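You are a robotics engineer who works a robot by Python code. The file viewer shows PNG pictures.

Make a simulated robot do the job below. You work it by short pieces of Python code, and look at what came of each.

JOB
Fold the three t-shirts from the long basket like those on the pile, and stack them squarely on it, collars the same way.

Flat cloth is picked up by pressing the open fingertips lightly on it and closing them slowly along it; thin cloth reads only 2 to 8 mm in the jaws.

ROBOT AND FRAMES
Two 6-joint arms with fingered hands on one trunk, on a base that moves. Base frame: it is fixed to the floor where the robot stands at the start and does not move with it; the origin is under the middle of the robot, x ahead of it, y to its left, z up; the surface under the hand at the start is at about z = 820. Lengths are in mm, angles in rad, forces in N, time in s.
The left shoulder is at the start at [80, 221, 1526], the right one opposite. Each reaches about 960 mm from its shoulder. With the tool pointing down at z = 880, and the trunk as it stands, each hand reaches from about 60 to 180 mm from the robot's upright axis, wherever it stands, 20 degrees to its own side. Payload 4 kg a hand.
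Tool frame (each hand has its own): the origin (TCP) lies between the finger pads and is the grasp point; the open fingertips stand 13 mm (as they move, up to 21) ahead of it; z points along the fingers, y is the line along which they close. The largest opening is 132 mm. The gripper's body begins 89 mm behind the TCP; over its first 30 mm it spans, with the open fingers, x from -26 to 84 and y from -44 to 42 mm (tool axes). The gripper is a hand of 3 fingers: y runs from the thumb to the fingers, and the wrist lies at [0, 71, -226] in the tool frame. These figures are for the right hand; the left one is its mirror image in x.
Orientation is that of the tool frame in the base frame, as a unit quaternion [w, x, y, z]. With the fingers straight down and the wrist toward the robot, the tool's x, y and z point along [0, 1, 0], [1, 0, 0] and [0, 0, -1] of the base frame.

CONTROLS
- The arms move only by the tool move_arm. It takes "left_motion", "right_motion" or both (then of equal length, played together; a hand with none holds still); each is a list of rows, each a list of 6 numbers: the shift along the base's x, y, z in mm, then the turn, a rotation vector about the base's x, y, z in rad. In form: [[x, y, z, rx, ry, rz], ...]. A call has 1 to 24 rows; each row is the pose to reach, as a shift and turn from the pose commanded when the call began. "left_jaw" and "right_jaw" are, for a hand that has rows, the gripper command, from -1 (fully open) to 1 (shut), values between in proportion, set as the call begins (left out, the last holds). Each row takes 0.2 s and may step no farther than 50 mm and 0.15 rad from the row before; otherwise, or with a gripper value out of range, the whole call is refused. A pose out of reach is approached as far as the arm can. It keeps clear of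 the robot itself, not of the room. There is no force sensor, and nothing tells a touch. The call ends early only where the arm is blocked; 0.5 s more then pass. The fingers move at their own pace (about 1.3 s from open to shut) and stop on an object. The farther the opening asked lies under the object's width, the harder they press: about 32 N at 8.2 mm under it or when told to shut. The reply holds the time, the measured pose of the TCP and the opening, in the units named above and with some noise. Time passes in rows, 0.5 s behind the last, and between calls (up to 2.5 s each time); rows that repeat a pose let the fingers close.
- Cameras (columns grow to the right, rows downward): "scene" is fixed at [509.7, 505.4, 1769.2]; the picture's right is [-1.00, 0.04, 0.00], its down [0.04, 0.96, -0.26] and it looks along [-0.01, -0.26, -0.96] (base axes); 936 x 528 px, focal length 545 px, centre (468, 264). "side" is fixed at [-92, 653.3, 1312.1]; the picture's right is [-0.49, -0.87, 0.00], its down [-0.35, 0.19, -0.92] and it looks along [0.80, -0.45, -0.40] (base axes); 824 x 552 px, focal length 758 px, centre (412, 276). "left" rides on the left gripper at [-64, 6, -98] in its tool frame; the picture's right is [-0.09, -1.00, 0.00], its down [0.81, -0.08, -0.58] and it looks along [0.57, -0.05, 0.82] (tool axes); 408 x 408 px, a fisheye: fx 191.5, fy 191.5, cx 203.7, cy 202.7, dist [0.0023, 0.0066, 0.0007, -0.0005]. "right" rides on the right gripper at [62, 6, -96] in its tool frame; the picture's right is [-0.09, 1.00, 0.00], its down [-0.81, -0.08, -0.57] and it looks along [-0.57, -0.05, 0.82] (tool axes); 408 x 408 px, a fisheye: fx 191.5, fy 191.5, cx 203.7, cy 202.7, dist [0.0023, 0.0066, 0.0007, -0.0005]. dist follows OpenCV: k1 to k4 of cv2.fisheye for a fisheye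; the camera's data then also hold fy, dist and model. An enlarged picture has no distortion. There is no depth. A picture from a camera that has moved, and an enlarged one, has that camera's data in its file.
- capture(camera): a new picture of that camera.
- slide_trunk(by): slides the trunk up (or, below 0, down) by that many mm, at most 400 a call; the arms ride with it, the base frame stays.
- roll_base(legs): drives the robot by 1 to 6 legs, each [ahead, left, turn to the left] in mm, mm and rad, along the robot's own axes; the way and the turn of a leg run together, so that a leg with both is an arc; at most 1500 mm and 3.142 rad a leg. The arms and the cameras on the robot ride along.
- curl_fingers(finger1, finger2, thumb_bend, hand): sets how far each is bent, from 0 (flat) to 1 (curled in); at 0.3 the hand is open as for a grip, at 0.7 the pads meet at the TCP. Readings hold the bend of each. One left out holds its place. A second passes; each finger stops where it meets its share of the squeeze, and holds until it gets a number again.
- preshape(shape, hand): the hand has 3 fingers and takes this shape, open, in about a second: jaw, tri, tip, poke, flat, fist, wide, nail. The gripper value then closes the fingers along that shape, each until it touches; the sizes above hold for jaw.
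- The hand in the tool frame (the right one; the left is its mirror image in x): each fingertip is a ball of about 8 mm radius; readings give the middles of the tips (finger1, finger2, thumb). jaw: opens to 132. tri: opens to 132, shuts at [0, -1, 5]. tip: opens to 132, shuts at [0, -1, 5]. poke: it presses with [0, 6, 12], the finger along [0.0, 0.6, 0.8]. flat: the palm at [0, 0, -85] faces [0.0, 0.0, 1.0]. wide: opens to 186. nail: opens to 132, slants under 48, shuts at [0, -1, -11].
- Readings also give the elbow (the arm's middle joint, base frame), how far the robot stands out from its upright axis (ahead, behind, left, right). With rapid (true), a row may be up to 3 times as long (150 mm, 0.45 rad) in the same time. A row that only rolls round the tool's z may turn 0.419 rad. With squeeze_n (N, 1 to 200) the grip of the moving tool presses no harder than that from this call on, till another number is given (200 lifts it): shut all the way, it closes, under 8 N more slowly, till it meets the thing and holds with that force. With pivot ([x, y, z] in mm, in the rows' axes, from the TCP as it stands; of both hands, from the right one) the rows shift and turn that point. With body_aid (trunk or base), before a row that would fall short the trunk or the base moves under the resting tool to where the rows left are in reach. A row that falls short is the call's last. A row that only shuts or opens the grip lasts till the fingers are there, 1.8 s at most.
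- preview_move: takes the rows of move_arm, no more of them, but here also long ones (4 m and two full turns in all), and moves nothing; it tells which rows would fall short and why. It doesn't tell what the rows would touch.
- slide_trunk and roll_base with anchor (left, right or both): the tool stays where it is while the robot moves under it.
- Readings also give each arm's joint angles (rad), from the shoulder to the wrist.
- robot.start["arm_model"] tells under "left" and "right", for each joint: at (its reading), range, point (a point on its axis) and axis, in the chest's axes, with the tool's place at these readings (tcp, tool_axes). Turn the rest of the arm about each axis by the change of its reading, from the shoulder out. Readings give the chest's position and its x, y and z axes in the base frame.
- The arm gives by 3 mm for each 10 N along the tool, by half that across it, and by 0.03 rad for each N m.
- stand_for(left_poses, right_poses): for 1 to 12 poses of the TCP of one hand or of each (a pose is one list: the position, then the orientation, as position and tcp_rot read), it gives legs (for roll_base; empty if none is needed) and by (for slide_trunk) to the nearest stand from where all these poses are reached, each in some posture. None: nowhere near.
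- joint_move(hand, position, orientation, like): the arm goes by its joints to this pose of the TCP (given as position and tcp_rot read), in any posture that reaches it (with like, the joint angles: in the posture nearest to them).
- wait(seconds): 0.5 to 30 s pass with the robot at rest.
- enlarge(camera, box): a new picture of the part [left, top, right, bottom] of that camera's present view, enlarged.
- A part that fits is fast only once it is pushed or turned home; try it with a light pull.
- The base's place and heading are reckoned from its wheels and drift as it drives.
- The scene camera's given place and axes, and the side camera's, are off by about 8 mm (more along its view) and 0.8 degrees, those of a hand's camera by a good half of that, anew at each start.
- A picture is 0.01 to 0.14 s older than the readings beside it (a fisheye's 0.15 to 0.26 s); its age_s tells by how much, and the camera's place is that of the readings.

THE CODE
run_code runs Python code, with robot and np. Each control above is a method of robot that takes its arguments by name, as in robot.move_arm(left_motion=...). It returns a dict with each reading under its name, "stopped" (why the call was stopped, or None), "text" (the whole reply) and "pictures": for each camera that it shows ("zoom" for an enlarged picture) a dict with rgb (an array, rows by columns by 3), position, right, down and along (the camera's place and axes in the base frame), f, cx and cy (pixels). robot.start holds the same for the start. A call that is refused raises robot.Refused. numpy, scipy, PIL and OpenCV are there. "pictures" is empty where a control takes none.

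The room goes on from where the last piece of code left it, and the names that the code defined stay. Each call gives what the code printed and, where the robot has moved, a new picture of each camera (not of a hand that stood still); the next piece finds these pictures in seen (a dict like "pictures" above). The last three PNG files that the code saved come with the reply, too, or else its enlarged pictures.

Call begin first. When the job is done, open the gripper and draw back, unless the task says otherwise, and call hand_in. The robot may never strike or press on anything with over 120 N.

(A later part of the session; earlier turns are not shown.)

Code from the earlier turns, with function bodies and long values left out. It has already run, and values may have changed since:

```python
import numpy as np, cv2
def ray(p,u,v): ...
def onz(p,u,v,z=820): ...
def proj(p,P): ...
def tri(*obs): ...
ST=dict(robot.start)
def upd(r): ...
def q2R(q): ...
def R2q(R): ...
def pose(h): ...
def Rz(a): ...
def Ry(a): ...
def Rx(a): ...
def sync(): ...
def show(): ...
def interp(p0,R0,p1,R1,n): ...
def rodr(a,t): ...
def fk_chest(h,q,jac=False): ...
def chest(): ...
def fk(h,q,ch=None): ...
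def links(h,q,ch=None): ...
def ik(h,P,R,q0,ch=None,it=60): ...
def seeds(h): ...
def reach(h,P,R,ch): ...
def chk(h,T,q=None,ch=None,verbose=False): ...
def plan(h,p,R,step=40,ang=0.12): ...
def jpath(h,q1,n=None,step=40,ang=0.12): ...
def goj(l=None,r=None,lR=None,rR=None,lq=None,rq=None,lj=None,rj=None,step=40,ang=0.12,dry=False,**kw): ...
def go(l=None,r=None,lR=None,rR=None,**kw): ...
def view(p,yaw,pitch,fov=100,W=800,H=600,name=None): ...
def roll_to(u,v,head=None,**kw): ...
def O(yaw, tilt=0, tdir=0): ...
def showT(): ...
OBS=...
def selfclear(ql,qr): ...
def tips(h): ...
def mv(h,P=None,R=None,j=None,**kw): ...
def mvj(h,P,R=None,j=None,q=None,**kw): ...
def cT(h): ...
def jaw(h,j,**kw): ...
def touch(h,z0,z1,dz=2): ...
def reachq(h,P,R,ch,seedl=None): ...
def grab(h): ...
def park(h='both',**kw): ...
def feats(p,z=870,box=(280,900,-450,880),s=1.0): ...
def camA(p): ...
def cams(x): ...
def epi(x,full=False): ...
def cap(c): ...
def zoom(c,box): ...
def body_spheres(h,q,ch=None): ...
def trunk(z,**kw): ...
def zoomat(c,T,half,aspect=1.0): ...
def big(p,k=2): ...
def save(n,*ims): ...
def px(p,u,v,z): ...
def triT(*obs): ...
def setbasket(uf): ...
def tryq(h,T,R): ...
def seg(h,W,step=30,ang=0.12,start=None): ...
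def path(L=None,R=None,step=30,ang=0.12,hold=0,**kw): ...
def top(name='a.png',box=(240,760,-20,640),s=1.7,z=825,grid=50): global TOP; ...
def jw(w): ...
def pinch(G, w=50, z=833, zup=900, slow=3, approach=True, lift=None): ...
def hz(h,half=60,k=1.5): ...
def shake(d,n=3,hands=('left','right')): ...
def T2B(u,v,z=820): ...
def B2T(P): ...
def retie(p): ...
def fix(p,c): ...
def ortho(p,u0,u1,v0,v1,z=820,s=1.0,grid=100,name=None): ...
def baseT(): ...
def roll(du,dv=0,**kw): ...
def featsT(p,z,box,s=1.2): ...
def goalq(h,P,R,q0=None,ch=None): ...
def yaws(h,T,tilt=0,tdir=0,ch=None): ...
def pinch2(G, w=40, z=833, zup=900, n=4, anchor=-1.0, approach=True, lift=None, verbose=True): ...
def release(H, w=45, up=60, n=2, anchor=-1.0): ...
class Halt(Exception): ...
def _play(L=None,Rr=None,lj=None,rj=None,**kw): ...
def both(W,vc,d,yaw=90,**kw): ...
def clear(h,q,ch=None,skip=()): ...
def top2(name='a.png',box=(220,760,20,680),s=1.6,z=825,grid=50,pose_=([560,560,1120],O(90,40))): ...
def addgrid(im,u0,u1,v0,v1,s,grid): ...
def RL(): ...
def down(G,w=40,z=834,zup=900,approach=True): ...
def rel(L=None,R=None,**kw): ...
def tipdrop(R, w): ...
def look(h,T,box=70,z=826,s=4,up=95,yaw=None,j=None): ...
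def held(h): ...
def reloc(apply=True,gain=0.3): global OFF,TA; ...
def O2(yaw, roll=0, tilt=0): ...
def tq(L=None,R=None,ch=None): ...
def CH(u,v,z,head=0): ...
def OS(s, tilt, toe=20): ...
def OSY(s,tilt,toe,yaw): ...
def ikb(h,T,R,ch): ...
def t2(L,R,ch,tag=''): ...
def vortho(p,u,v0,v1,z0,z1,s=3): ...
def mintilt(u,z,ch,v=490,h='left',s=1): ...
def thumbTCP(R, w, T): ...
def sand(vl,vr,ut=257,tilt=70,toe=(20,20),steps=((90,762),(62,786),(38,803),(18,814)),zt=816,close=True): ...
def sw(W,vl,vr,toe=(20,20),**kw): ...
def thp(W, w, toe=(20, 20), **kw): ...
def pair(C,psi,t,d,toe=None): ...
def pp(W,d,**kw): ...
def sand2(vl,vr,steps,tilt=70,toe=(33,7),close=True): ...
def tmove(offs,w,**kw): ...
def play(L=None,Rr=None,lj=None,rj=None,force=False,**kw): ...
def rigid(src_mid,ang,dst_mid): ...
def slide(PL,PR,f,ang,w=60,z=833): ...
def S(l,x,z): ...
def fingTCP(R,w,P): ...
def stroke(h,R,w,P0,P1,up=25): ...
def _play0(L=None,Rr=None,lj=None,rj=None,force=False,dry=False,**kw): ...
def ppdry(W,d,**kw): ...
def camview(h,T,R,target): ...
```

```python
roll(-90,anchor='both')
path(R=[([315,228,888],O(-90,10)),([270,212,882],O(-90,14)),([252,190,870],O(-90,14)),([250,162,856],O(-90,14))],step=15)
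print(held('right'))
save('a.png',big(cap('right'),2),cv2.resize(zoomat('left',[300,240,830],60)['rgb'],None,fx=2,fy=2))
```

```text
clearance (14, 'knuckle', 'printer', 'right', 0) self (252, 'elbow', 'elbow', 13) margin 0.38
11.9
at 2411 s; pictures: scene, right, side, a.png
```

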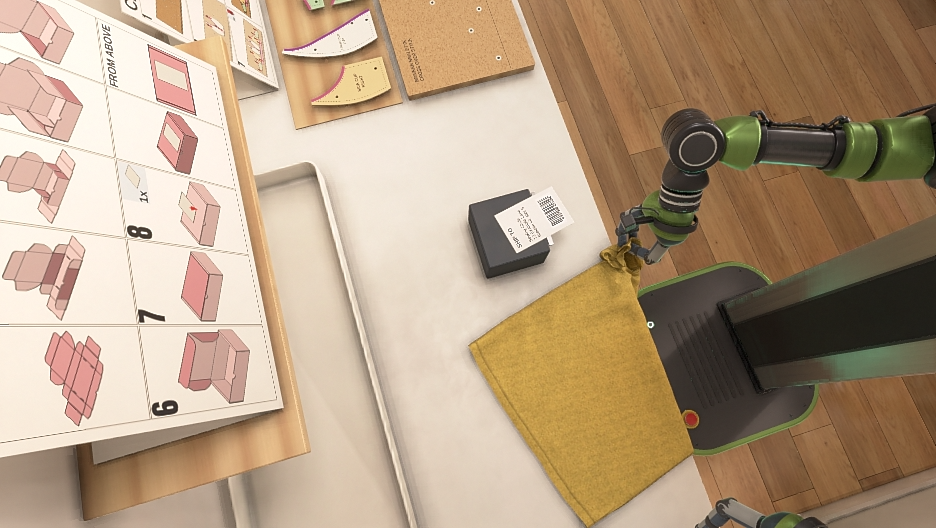

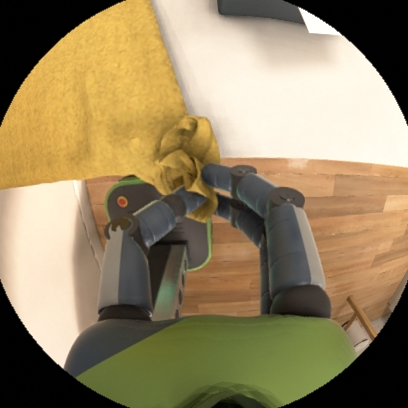

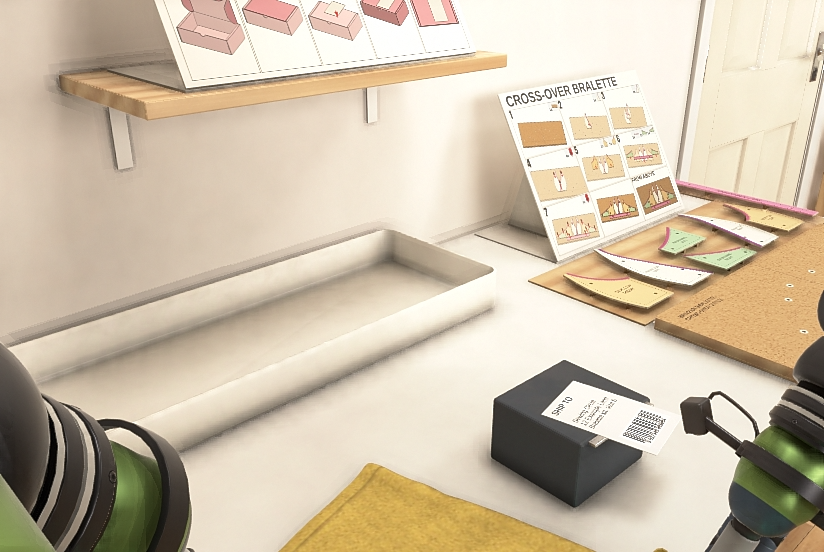

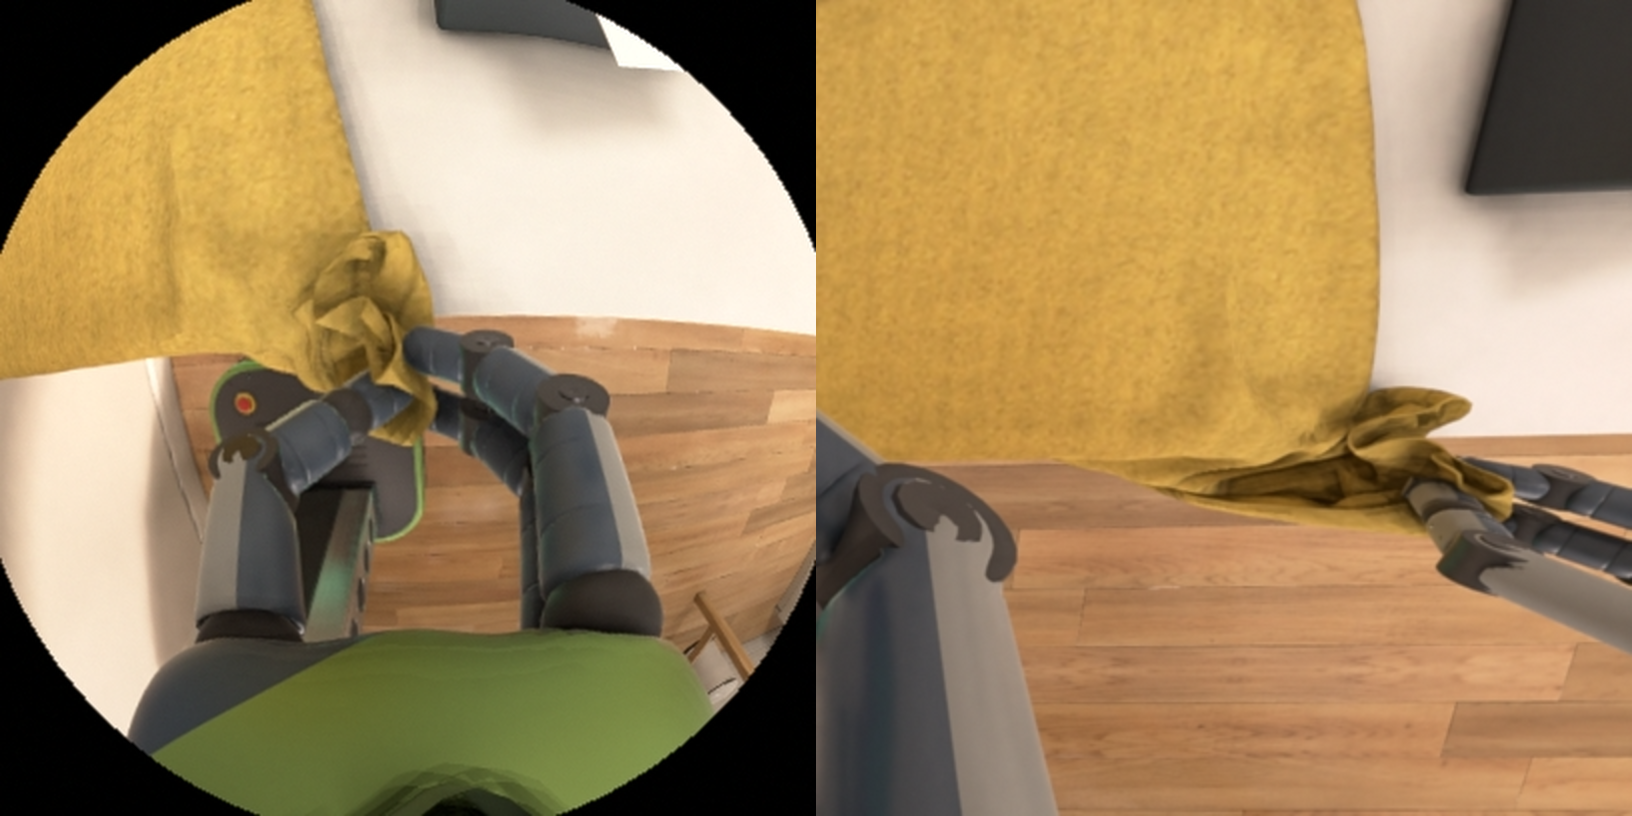

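```python
showT()
top('a.png',box=(220,640,100,660),s=1.7)
```

```text
left T [379.6, 599.6, 1019.5] w 30.1 j [0.11, -0.12, 0.0, 2.11, 0.72, -1.73, 1.35]
right T [249.3, 162.5, 857.2] w 6.4 j [0.42, -0.35, 0.0, 1.86, 0.73, -1.63, 1.04]
baseT [-112.9  413.4] 0.215 chestz 1498.1 t 2410.9
at 2414 s; pictures: a.png
```

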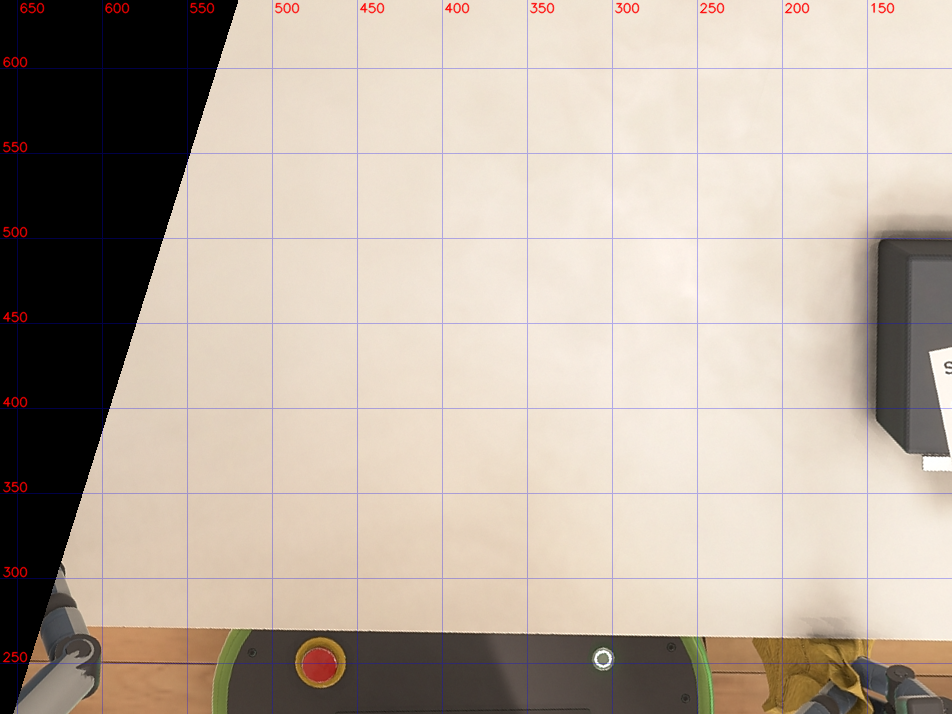

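```python
print(held('right'))
save('a.png',big(cap('left'),2),big(cap('right'),2))
for P,R in [([245,300,900],O(-90,25)),([250,330,1150],O(-90,55)),([290,350,1400],O(-90,80)),([468,370,1450],O(-90,83))]:
    tq(R=(P,R),ch=CH(-260,413,1579))
```

```text
11.9
  right [245, 300, 900] e0.000 m0.97 [-0.11, -0.09, 0.0, 1.47, 0.78, -1.03, 1.24] (112, 'knuckle', 'printer') self 
  right [250, 330, 1150] e0.000 m0.37 [-0.27, -0.31, 0.0, 2.19, 0.61, -0.92, 1.35] (283, 'tip', 'printer') self 
  right [290, 350, 1400] e0.001 m0.07 [-0.34, -0.06, 0.0, 2.49, 0.42, -1.05, 1.41] (459, 'tip', 'shelf') self 
  right [468, 370, 1450] e0.000 m0.57 [-0.25, 0.41, 0.0, 1.99, 0.54, -1.01, 1.29] (281, 'tip', 'shelf') self
at 2417 s; pictures: a.png
```

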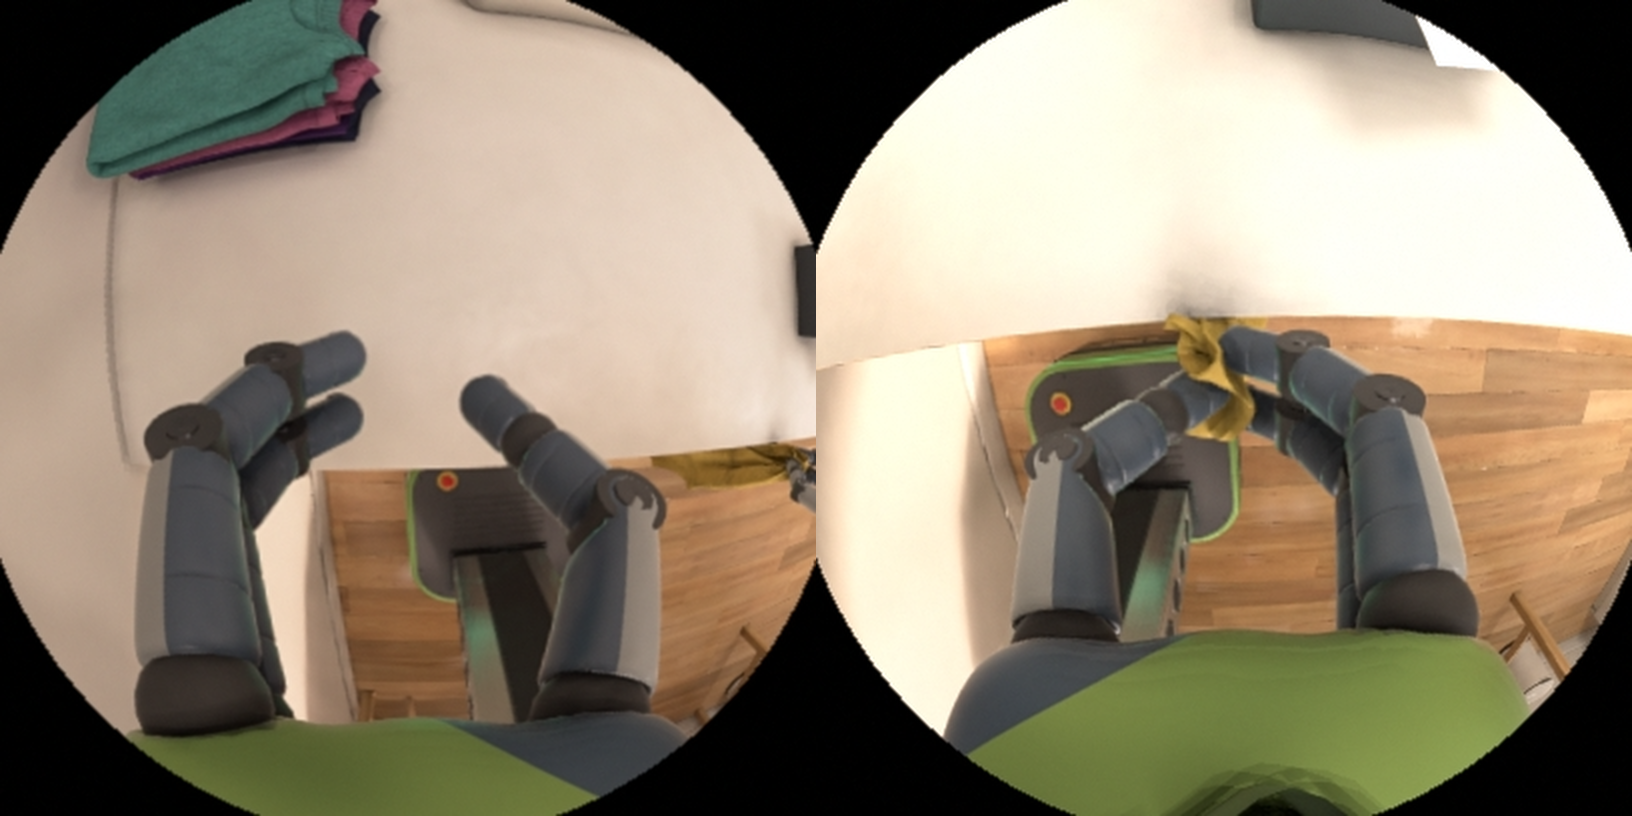

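```python
path(R=[([235,175,870],O(-90,16))],step=15)
roll(-147,0,anchor='right')
trunk(1578,anchor='right'); showT()
path(R=[([235,300,900],O(-90,25)),([240,330,1150],O(-90,55)),([310,350,1390],O(-90,80)),([440,370,1450],O(-90,83))],step=30)
showT();print(held('right'))
```

```text
Traceback (most recent call last):
  File "code328", line 1, in <module>
    path(R=[([235,175,870],O(-90,16))],step=15)
    ~~~~^^^^^^^^^^^^^^^^^^^^^^^^^^^^^^^^^^^^^^^
  File "code34", line 15, in path
    return play(T.get('left'),T.get('right'),**kw)
  File "code137", line 13, in play
    return _play0(L,Rr,lj,rj,force=force,**kw)
  File "code217", line 24, in _play0
    return _play(L,Rr,lj,rj,**kw)
Halt: preview (chunk 0): right hand would fall short: row 2 (row 2: the arm would meet the robot's body; short by 4.0 mm and 0.0 rad; the last pose is in reach with the trunk moved by 50.0 mm; with body_aid the robot looks for a place from which the rows are in reach)
right fingertips at the last pose, as now bent (base frame): [[186.0, 202.0, 870.0], [
at 2419 s; pictures: scene, side
```

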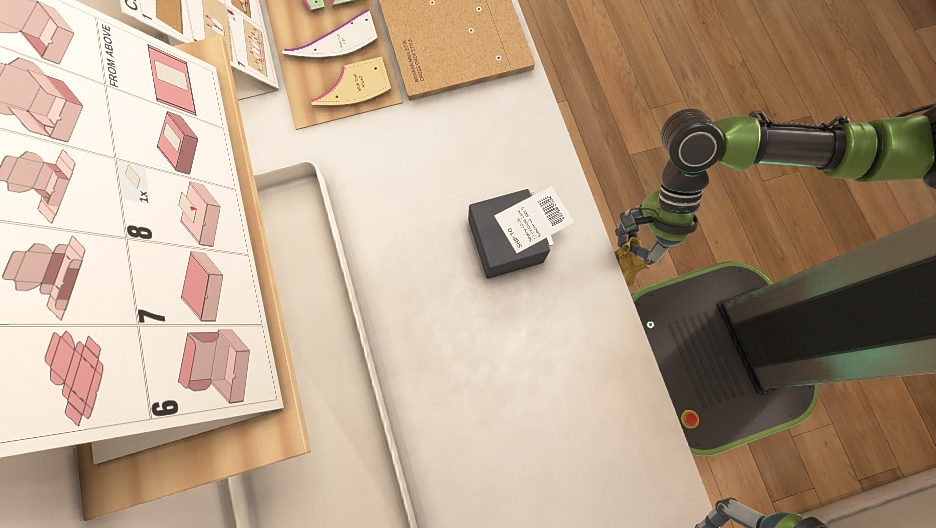

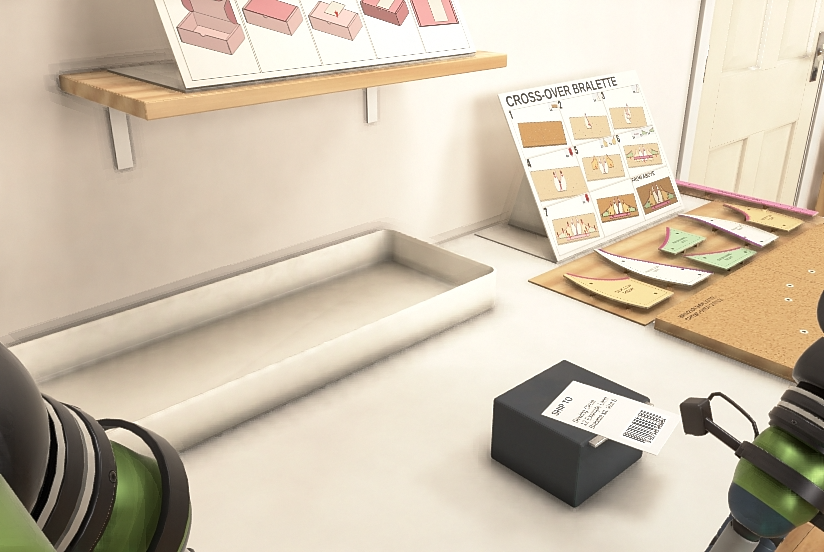

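```python
roll(-147,0,anchor='right')
trunk(1578,anchor='right'); showT()
path(R=[([235,190,875],O(-90,18)),([235,300,920],O(-90,27)),([240,330,1150],O(-90,55)),([310,350,1390],O(-90,80)),([440,370,1450],O(-90,83))],step=30)
showT();print(held('right'))
```

```text
left T [231.3, 601.8, 1097.6] w 30.1 j [0.11, -0.12, 0.0, 2.12, 0.73, -1.74, 1.36]
right T [247.8, 163.1, 854.6] w 6.2 j [0.26, 0.08, 0.0, 1.21, 0.76, -1.36, 1.01]
baseT [-256.   417.8] 0.209 chestz 1576.9 t 2426.0
left T [229.5, 601.5, 1098.8] w 30.1 j [0.11, -0.12, 0.0, 2.12, 0.73, -1.74, 1.36]
right T [438.7, 374.1, 1450.4] w 6.1 j [-0.27, 0.35, 0.0, 2.12, 0.5, -1.06, 1.34]
baseT [-256.   417.7] 0.209 chestz 1575.4 t 2433.1
11.9
at 2433 s; pictures: scene, right, left, side
```

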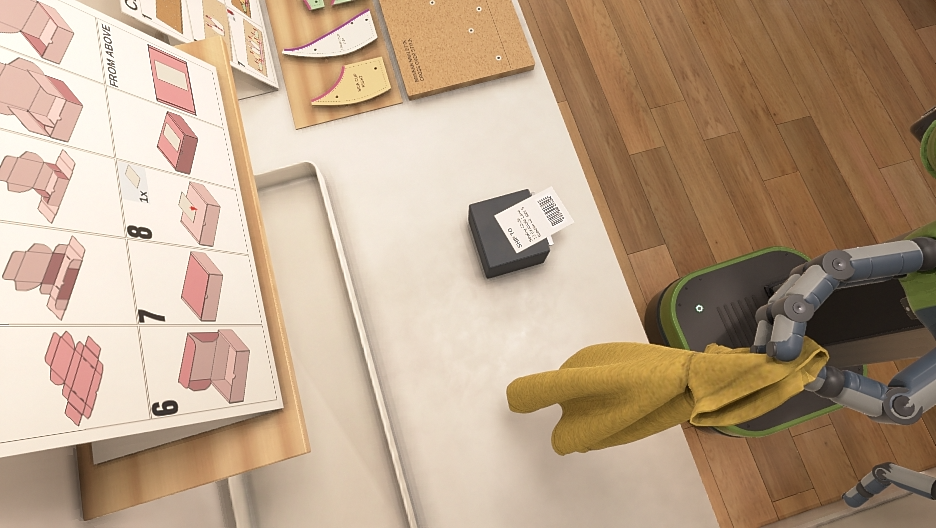

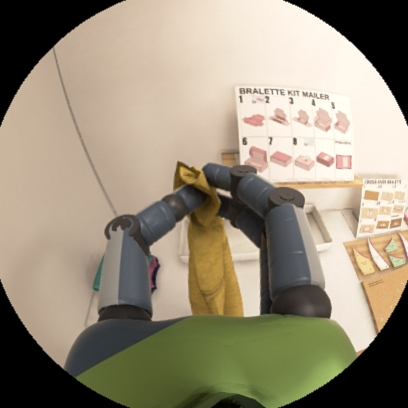

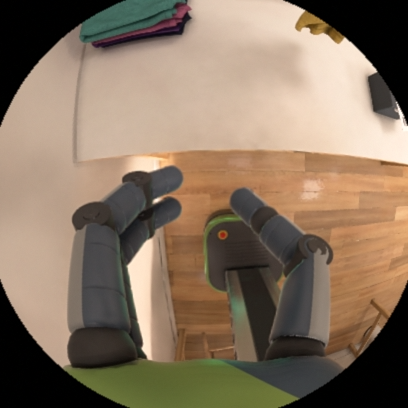

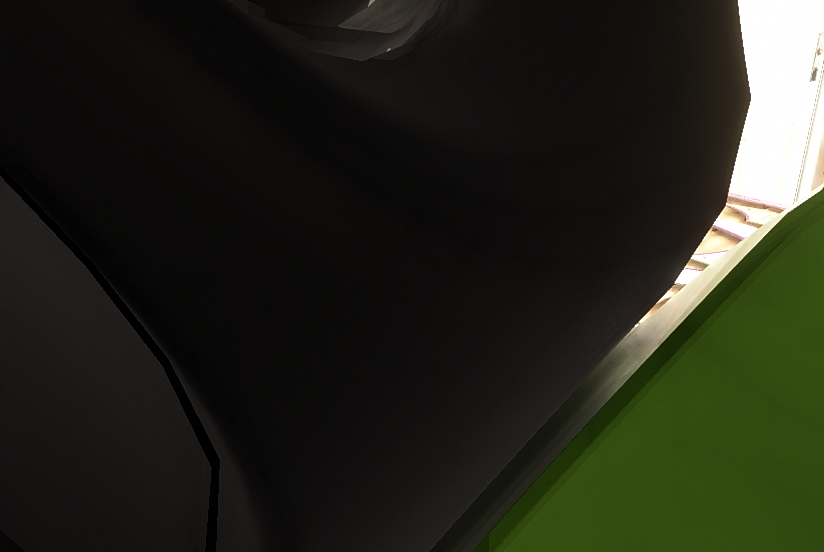

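```python
mvj('left',[300,620,1060],O(85,45))
roll(140,-10,anchor='both')
path(R=[([460,400,1465],Rz(15)*O(-90,83))])
Rv=Rz(-55)*O(90,88)
print(camview('left',[350,560,960],Rv,[460,400,960]))
tq(L=([350,560,960],Rv))
mvj('left',[350,560,960],Rv,j=jw(60)); upd(robot.wait(seconds=1.5)); showT()
zA=zoomat('left',[460,400,1000],80)
save('a.png',big(cap('left'),2),big(zA,2))
```

```text
(array([ 300.,  642., 1027.]), 24)
  left [350, 560, 960] e0.000 m0.09 [0.45, 0.32, 0.0, 0.49, 1.17, -1.92, -0.82] (59, 'wrist', 'lwall') self 
left T [352.0, 560.3, 958.5] w 59.1 j [0.44, 0.3, 0.0, 0.51, 1.18, -1.92, -0.82]
right T [459.2, 399.4, 1465.6] w 6.2 j [-0.27, 0.23, 0.0, 2.37, 0.75, -1.25, 1.29]
baseT [-139.5  412.9] 0.207 chestz 1575.3 t 2447.1
at 2447 s; pictures: scene, right, left, side, a.png
```

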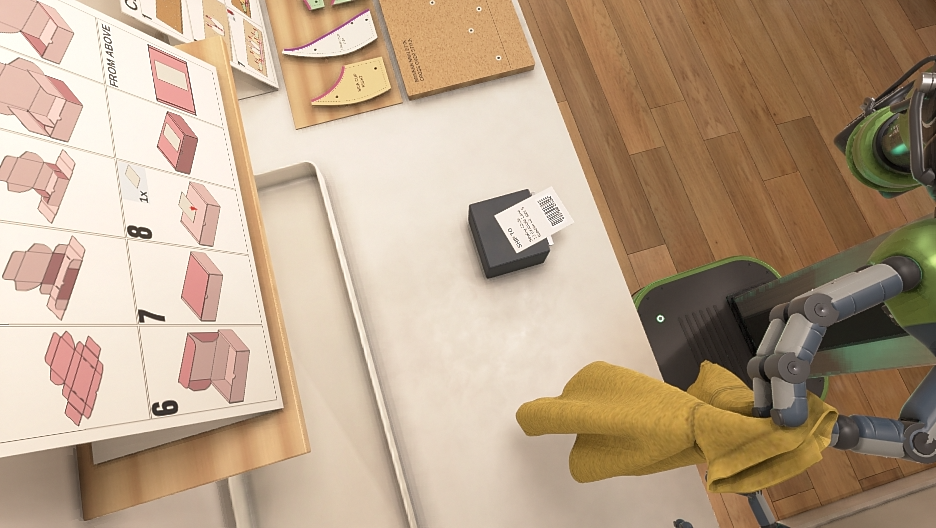

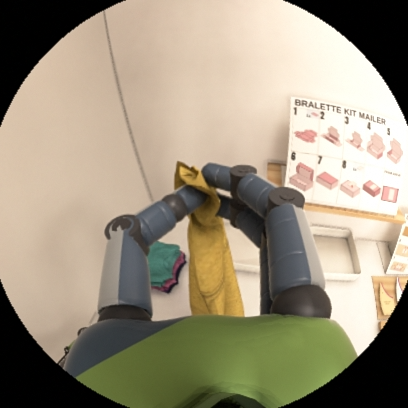

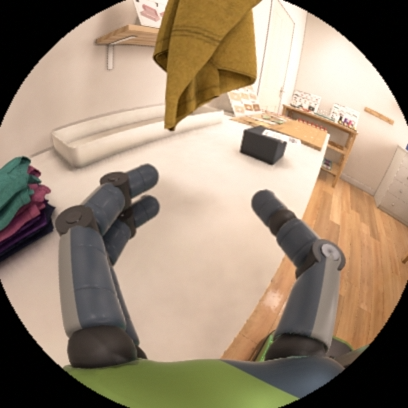

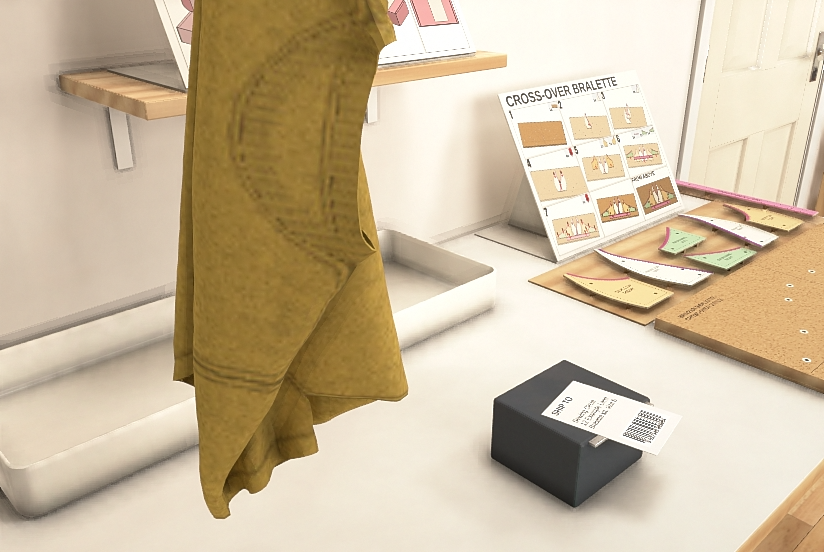

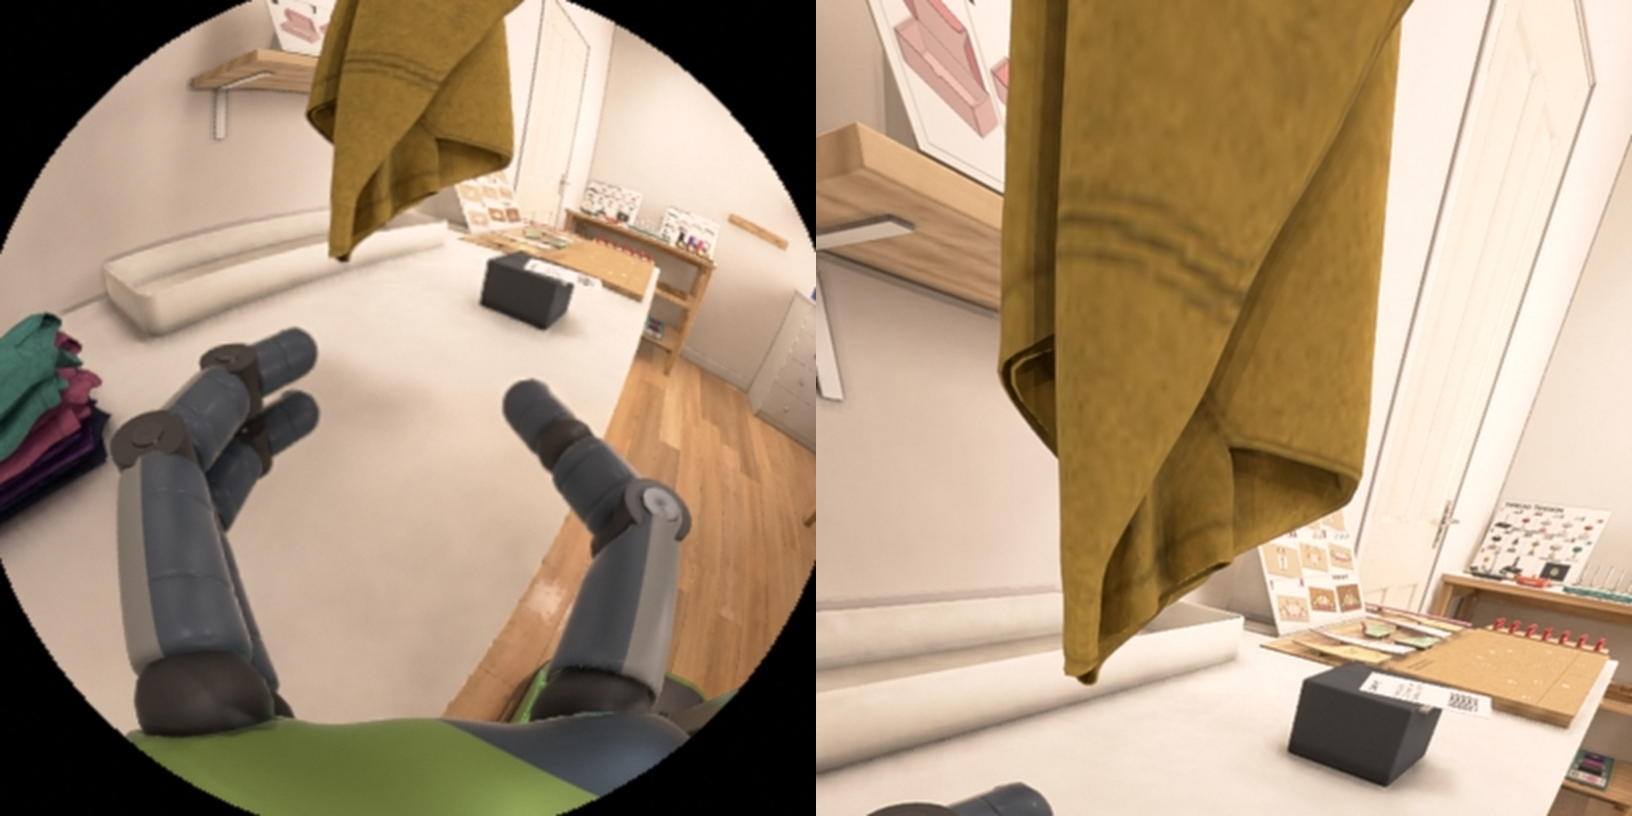

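```python
pS=cap('side')
print(triT((zA,133,339),(pS,220,518)))
Rv=Rz(-15)*O(90,85)
tq(L=([310,450,980],Rv))
path(L=[([310,450,980],Rv)]); upd(robot.wait(seconds=1.0)); showT()
zB=zoomat('left',[430,440,1040],70)
save('a.png',big(cap('left'),2),big(zB,2))
```

```text
(array([470.5, 465.4, 952.4]), array([3.7, 3.7]))
  left [310, 450, 980] e0.000 m0.76 [-0.29, -0.35, 0.0, 1.37, 2.1, -0.78, -0.68] (129, 'box', 'table') self 
left T [309.7, 448.2, 980.0] w 59.2 j [-0.31, -0.35, 0.0, 1.37, 2.13, -0.78, -0.71]
right T [459.7, 399.6, 1465.2] w 6.2 j [-0.27, 0.23, 0.0, 2.36, 0.75, -1.25, 1.29]
baseT [-139.5  412.9] 0.207 chestz 1575.9 t 2449.9
at 2450 s; pictures: scene, left, side, a.png
```

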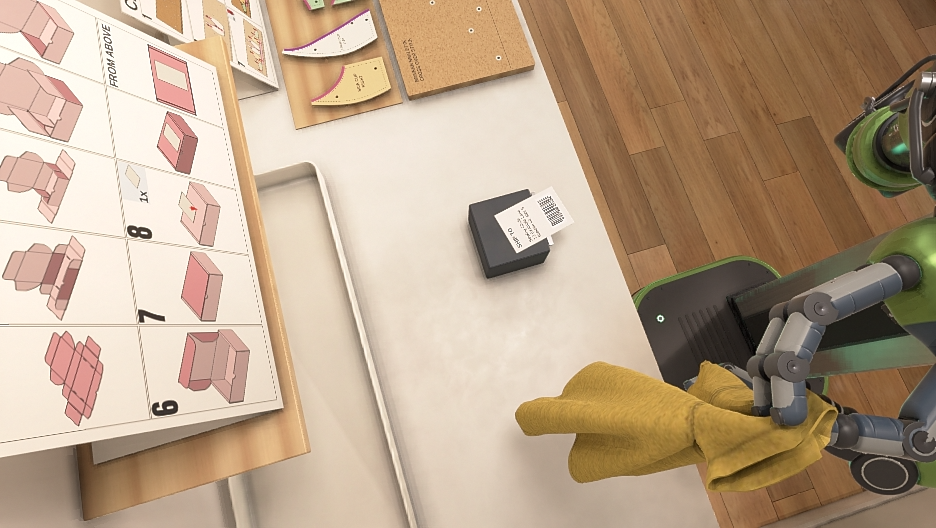

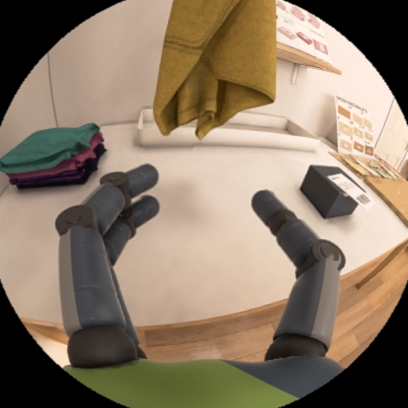

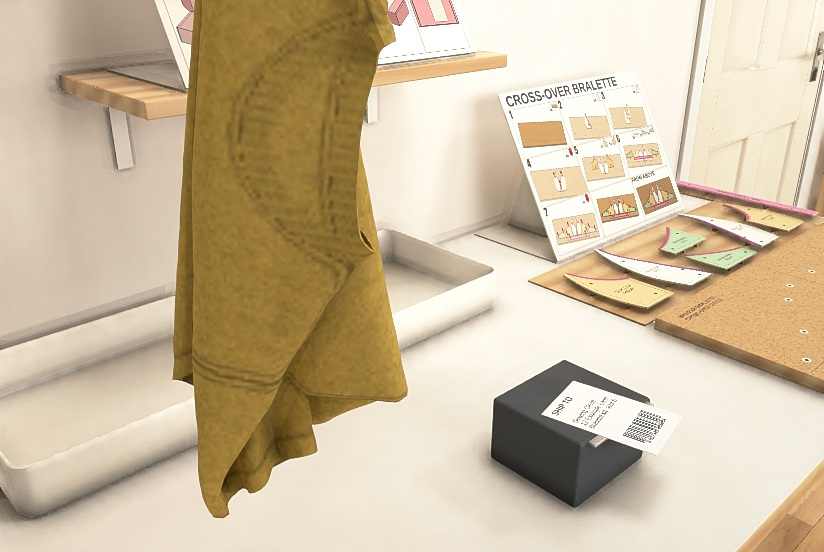

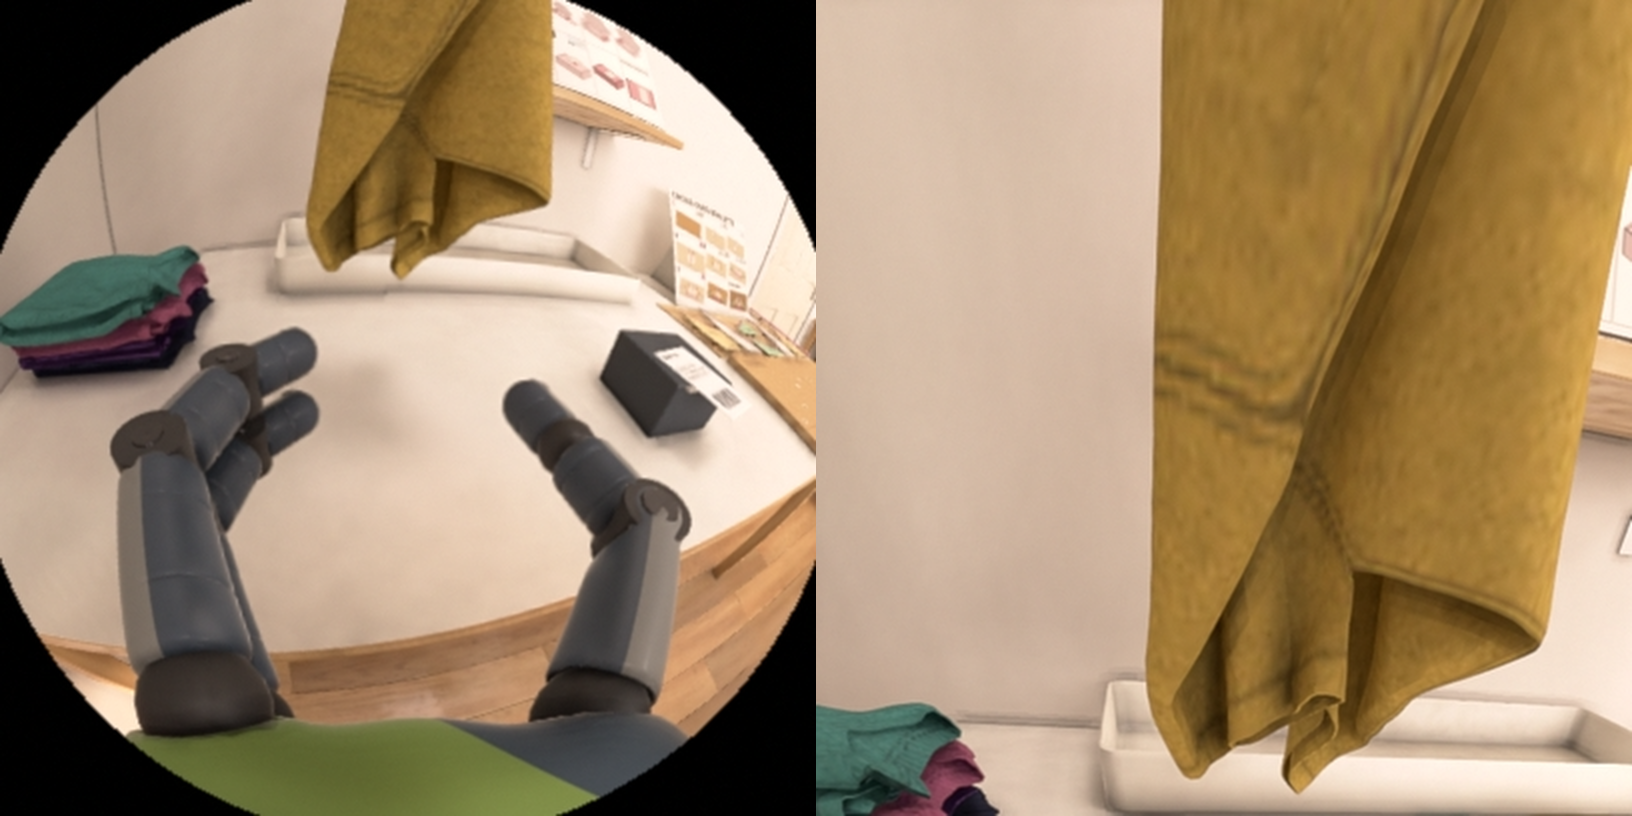

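```python
print('tip',triT((zA,133,339),(zB,189,389)),triT((zA,133,339),(zB,189,389),(pS,220,518)))
print('shoulder',triT((zA,213.5,151),(zB,244.5,210)))
print('underarm corner',triT((zA,207,281),(zB,260,350)))
print('body fold',triT((zA,270,243),(zB,362,319)))
```

```text
tip (array([483.4, 456.9, 951.4]), array([1.3, 1.3])) (array([474.9, 460.8, 951.8]), array([3.3, 5.1, 5.9]))
shoulder (array([ 439.9,  426.8, 1072.4]), array([0.1, 0.1]))
underarm corner (array([444.1, 405.3, 999.3]), array([0.3, 0.3]))
body fold (array([ 419.6,  341.9, 1029.9]), array([1.8, 1.8]))
at 2450 s; pictures: none, as the robot has not moved
```

```python
tip=np.array([483.,457,951]);hd=-48
Rg=Rz(hd)*O(90,82);d=np.array([np.cos(np.radians(hd)),np.sin(np.radians(hd)),0]);l=np.array([-d[1],d[0],0])
tg=tip+[0,0,22]
tq(L=(tg,Rg))
path(L=[(tg-110*d+[0,0,0],Rz(-35)*O(90,84)),(tg-40*d,Rg)],step=20,lj=jw(40),hold=3);upd(robot.wait(seconds=1));showT()
zC=zoomat('left',tip,70);save('a.png',big(cap('left'),2),big(zC,2));print(np.array(px(zC,*tip))*2)
```

```text
left [483. 457. 973.] e0.021 m0.34 [0.11, 0.49, 0.0, 0.37, 1.45, -1.54, -0.62] (107, 'box', 'table') self 
left T [456.9, 486.2, 971.9] w 40.2 j [0.18, 0.37, 0.0, 0.55, 1.41, -1.62, -0.58]
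right T [459.9, 399.8, 1465.1] w 6.2 j [-0.27, 0.23, 0.0, 2.37, 0.75, -1.25, 1.29]
baseT [-139.5  412.9] 0.207 chestz 1575.5 t 2454.1
[410.36 430.04]
at 2454 s; pictures: scene, left, side, a.png
```

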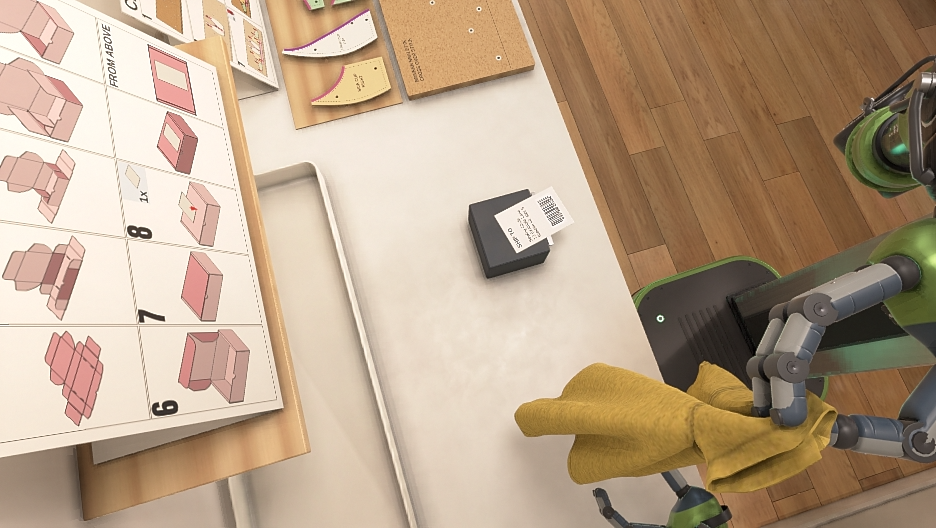

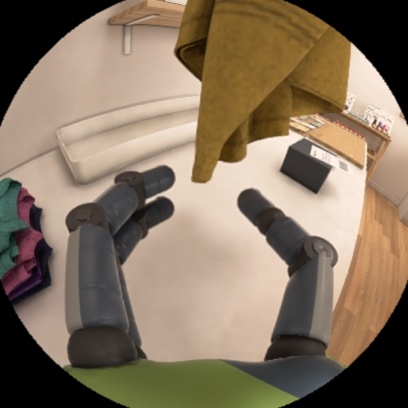

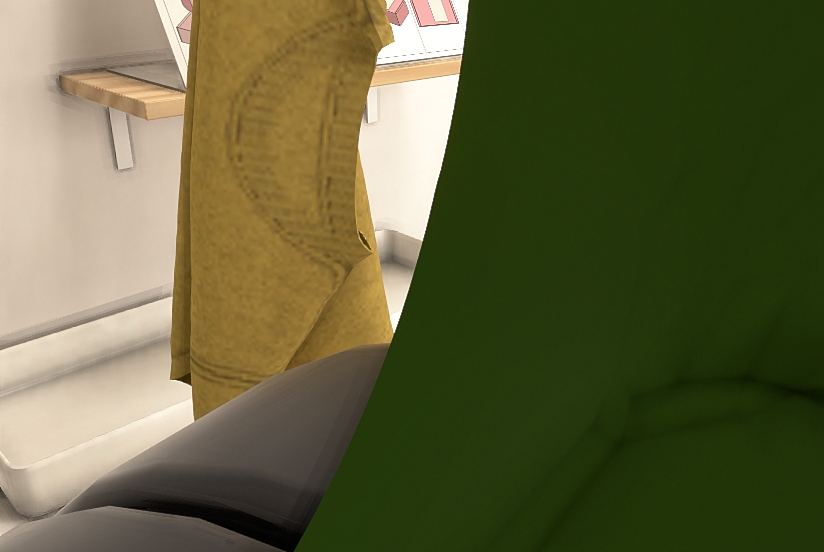

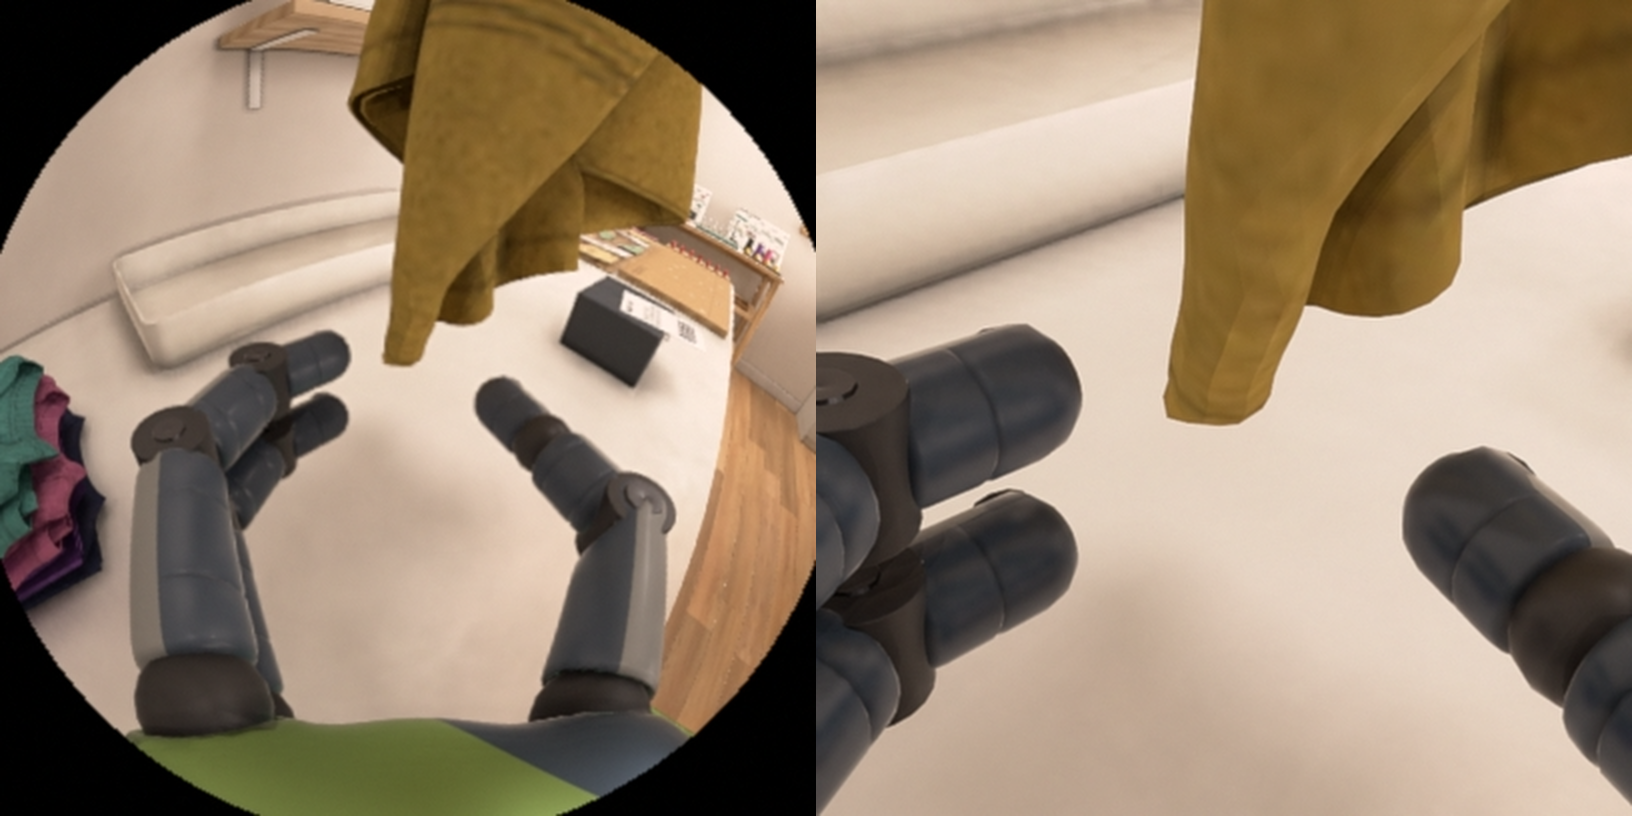

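```python
trunk(1545,anchor='both'); showT()
tg=tip+[0,0,24]-3*l
path(L=[(tg-30*d,Rg),(tg,Rg)],step=8,hold=2)
b=zoom('left',[110,60,330,280])['rgb']
for w in (27,14): path(L=[(tg,Rg)],lj=jw(w))
path(L=[(tg,Rg)],lj=1,hold=2);print(held('left'),ST['left_fingertips'])
save('a.png',cv2.resize(b,None,fx=2,fy=2),big(zoom('left',[110,60,330,280]),2))
```

```text
left T [457.1, 486.4, 973.4] w 40.2 j [0.18, 0.26, 0.0, 0.83, 1.42, -1.64, -0.4]
right T [461.1, 399.6, 1466.1] w 6.2 j [-0.27, 0.31, 0.0, 2.39, 0.73, -1.32, 1.36]
baseT [-139.5  412.9] 0.207 chestz 1546.9 t 2455.2
11.1 [[-11.6, 7.5, 2.3], [11.6, 5.6, 2.0], [-0.2, -3.6, 0.0]]
at 2461 s; pictures: scene, left, side, a.png
```

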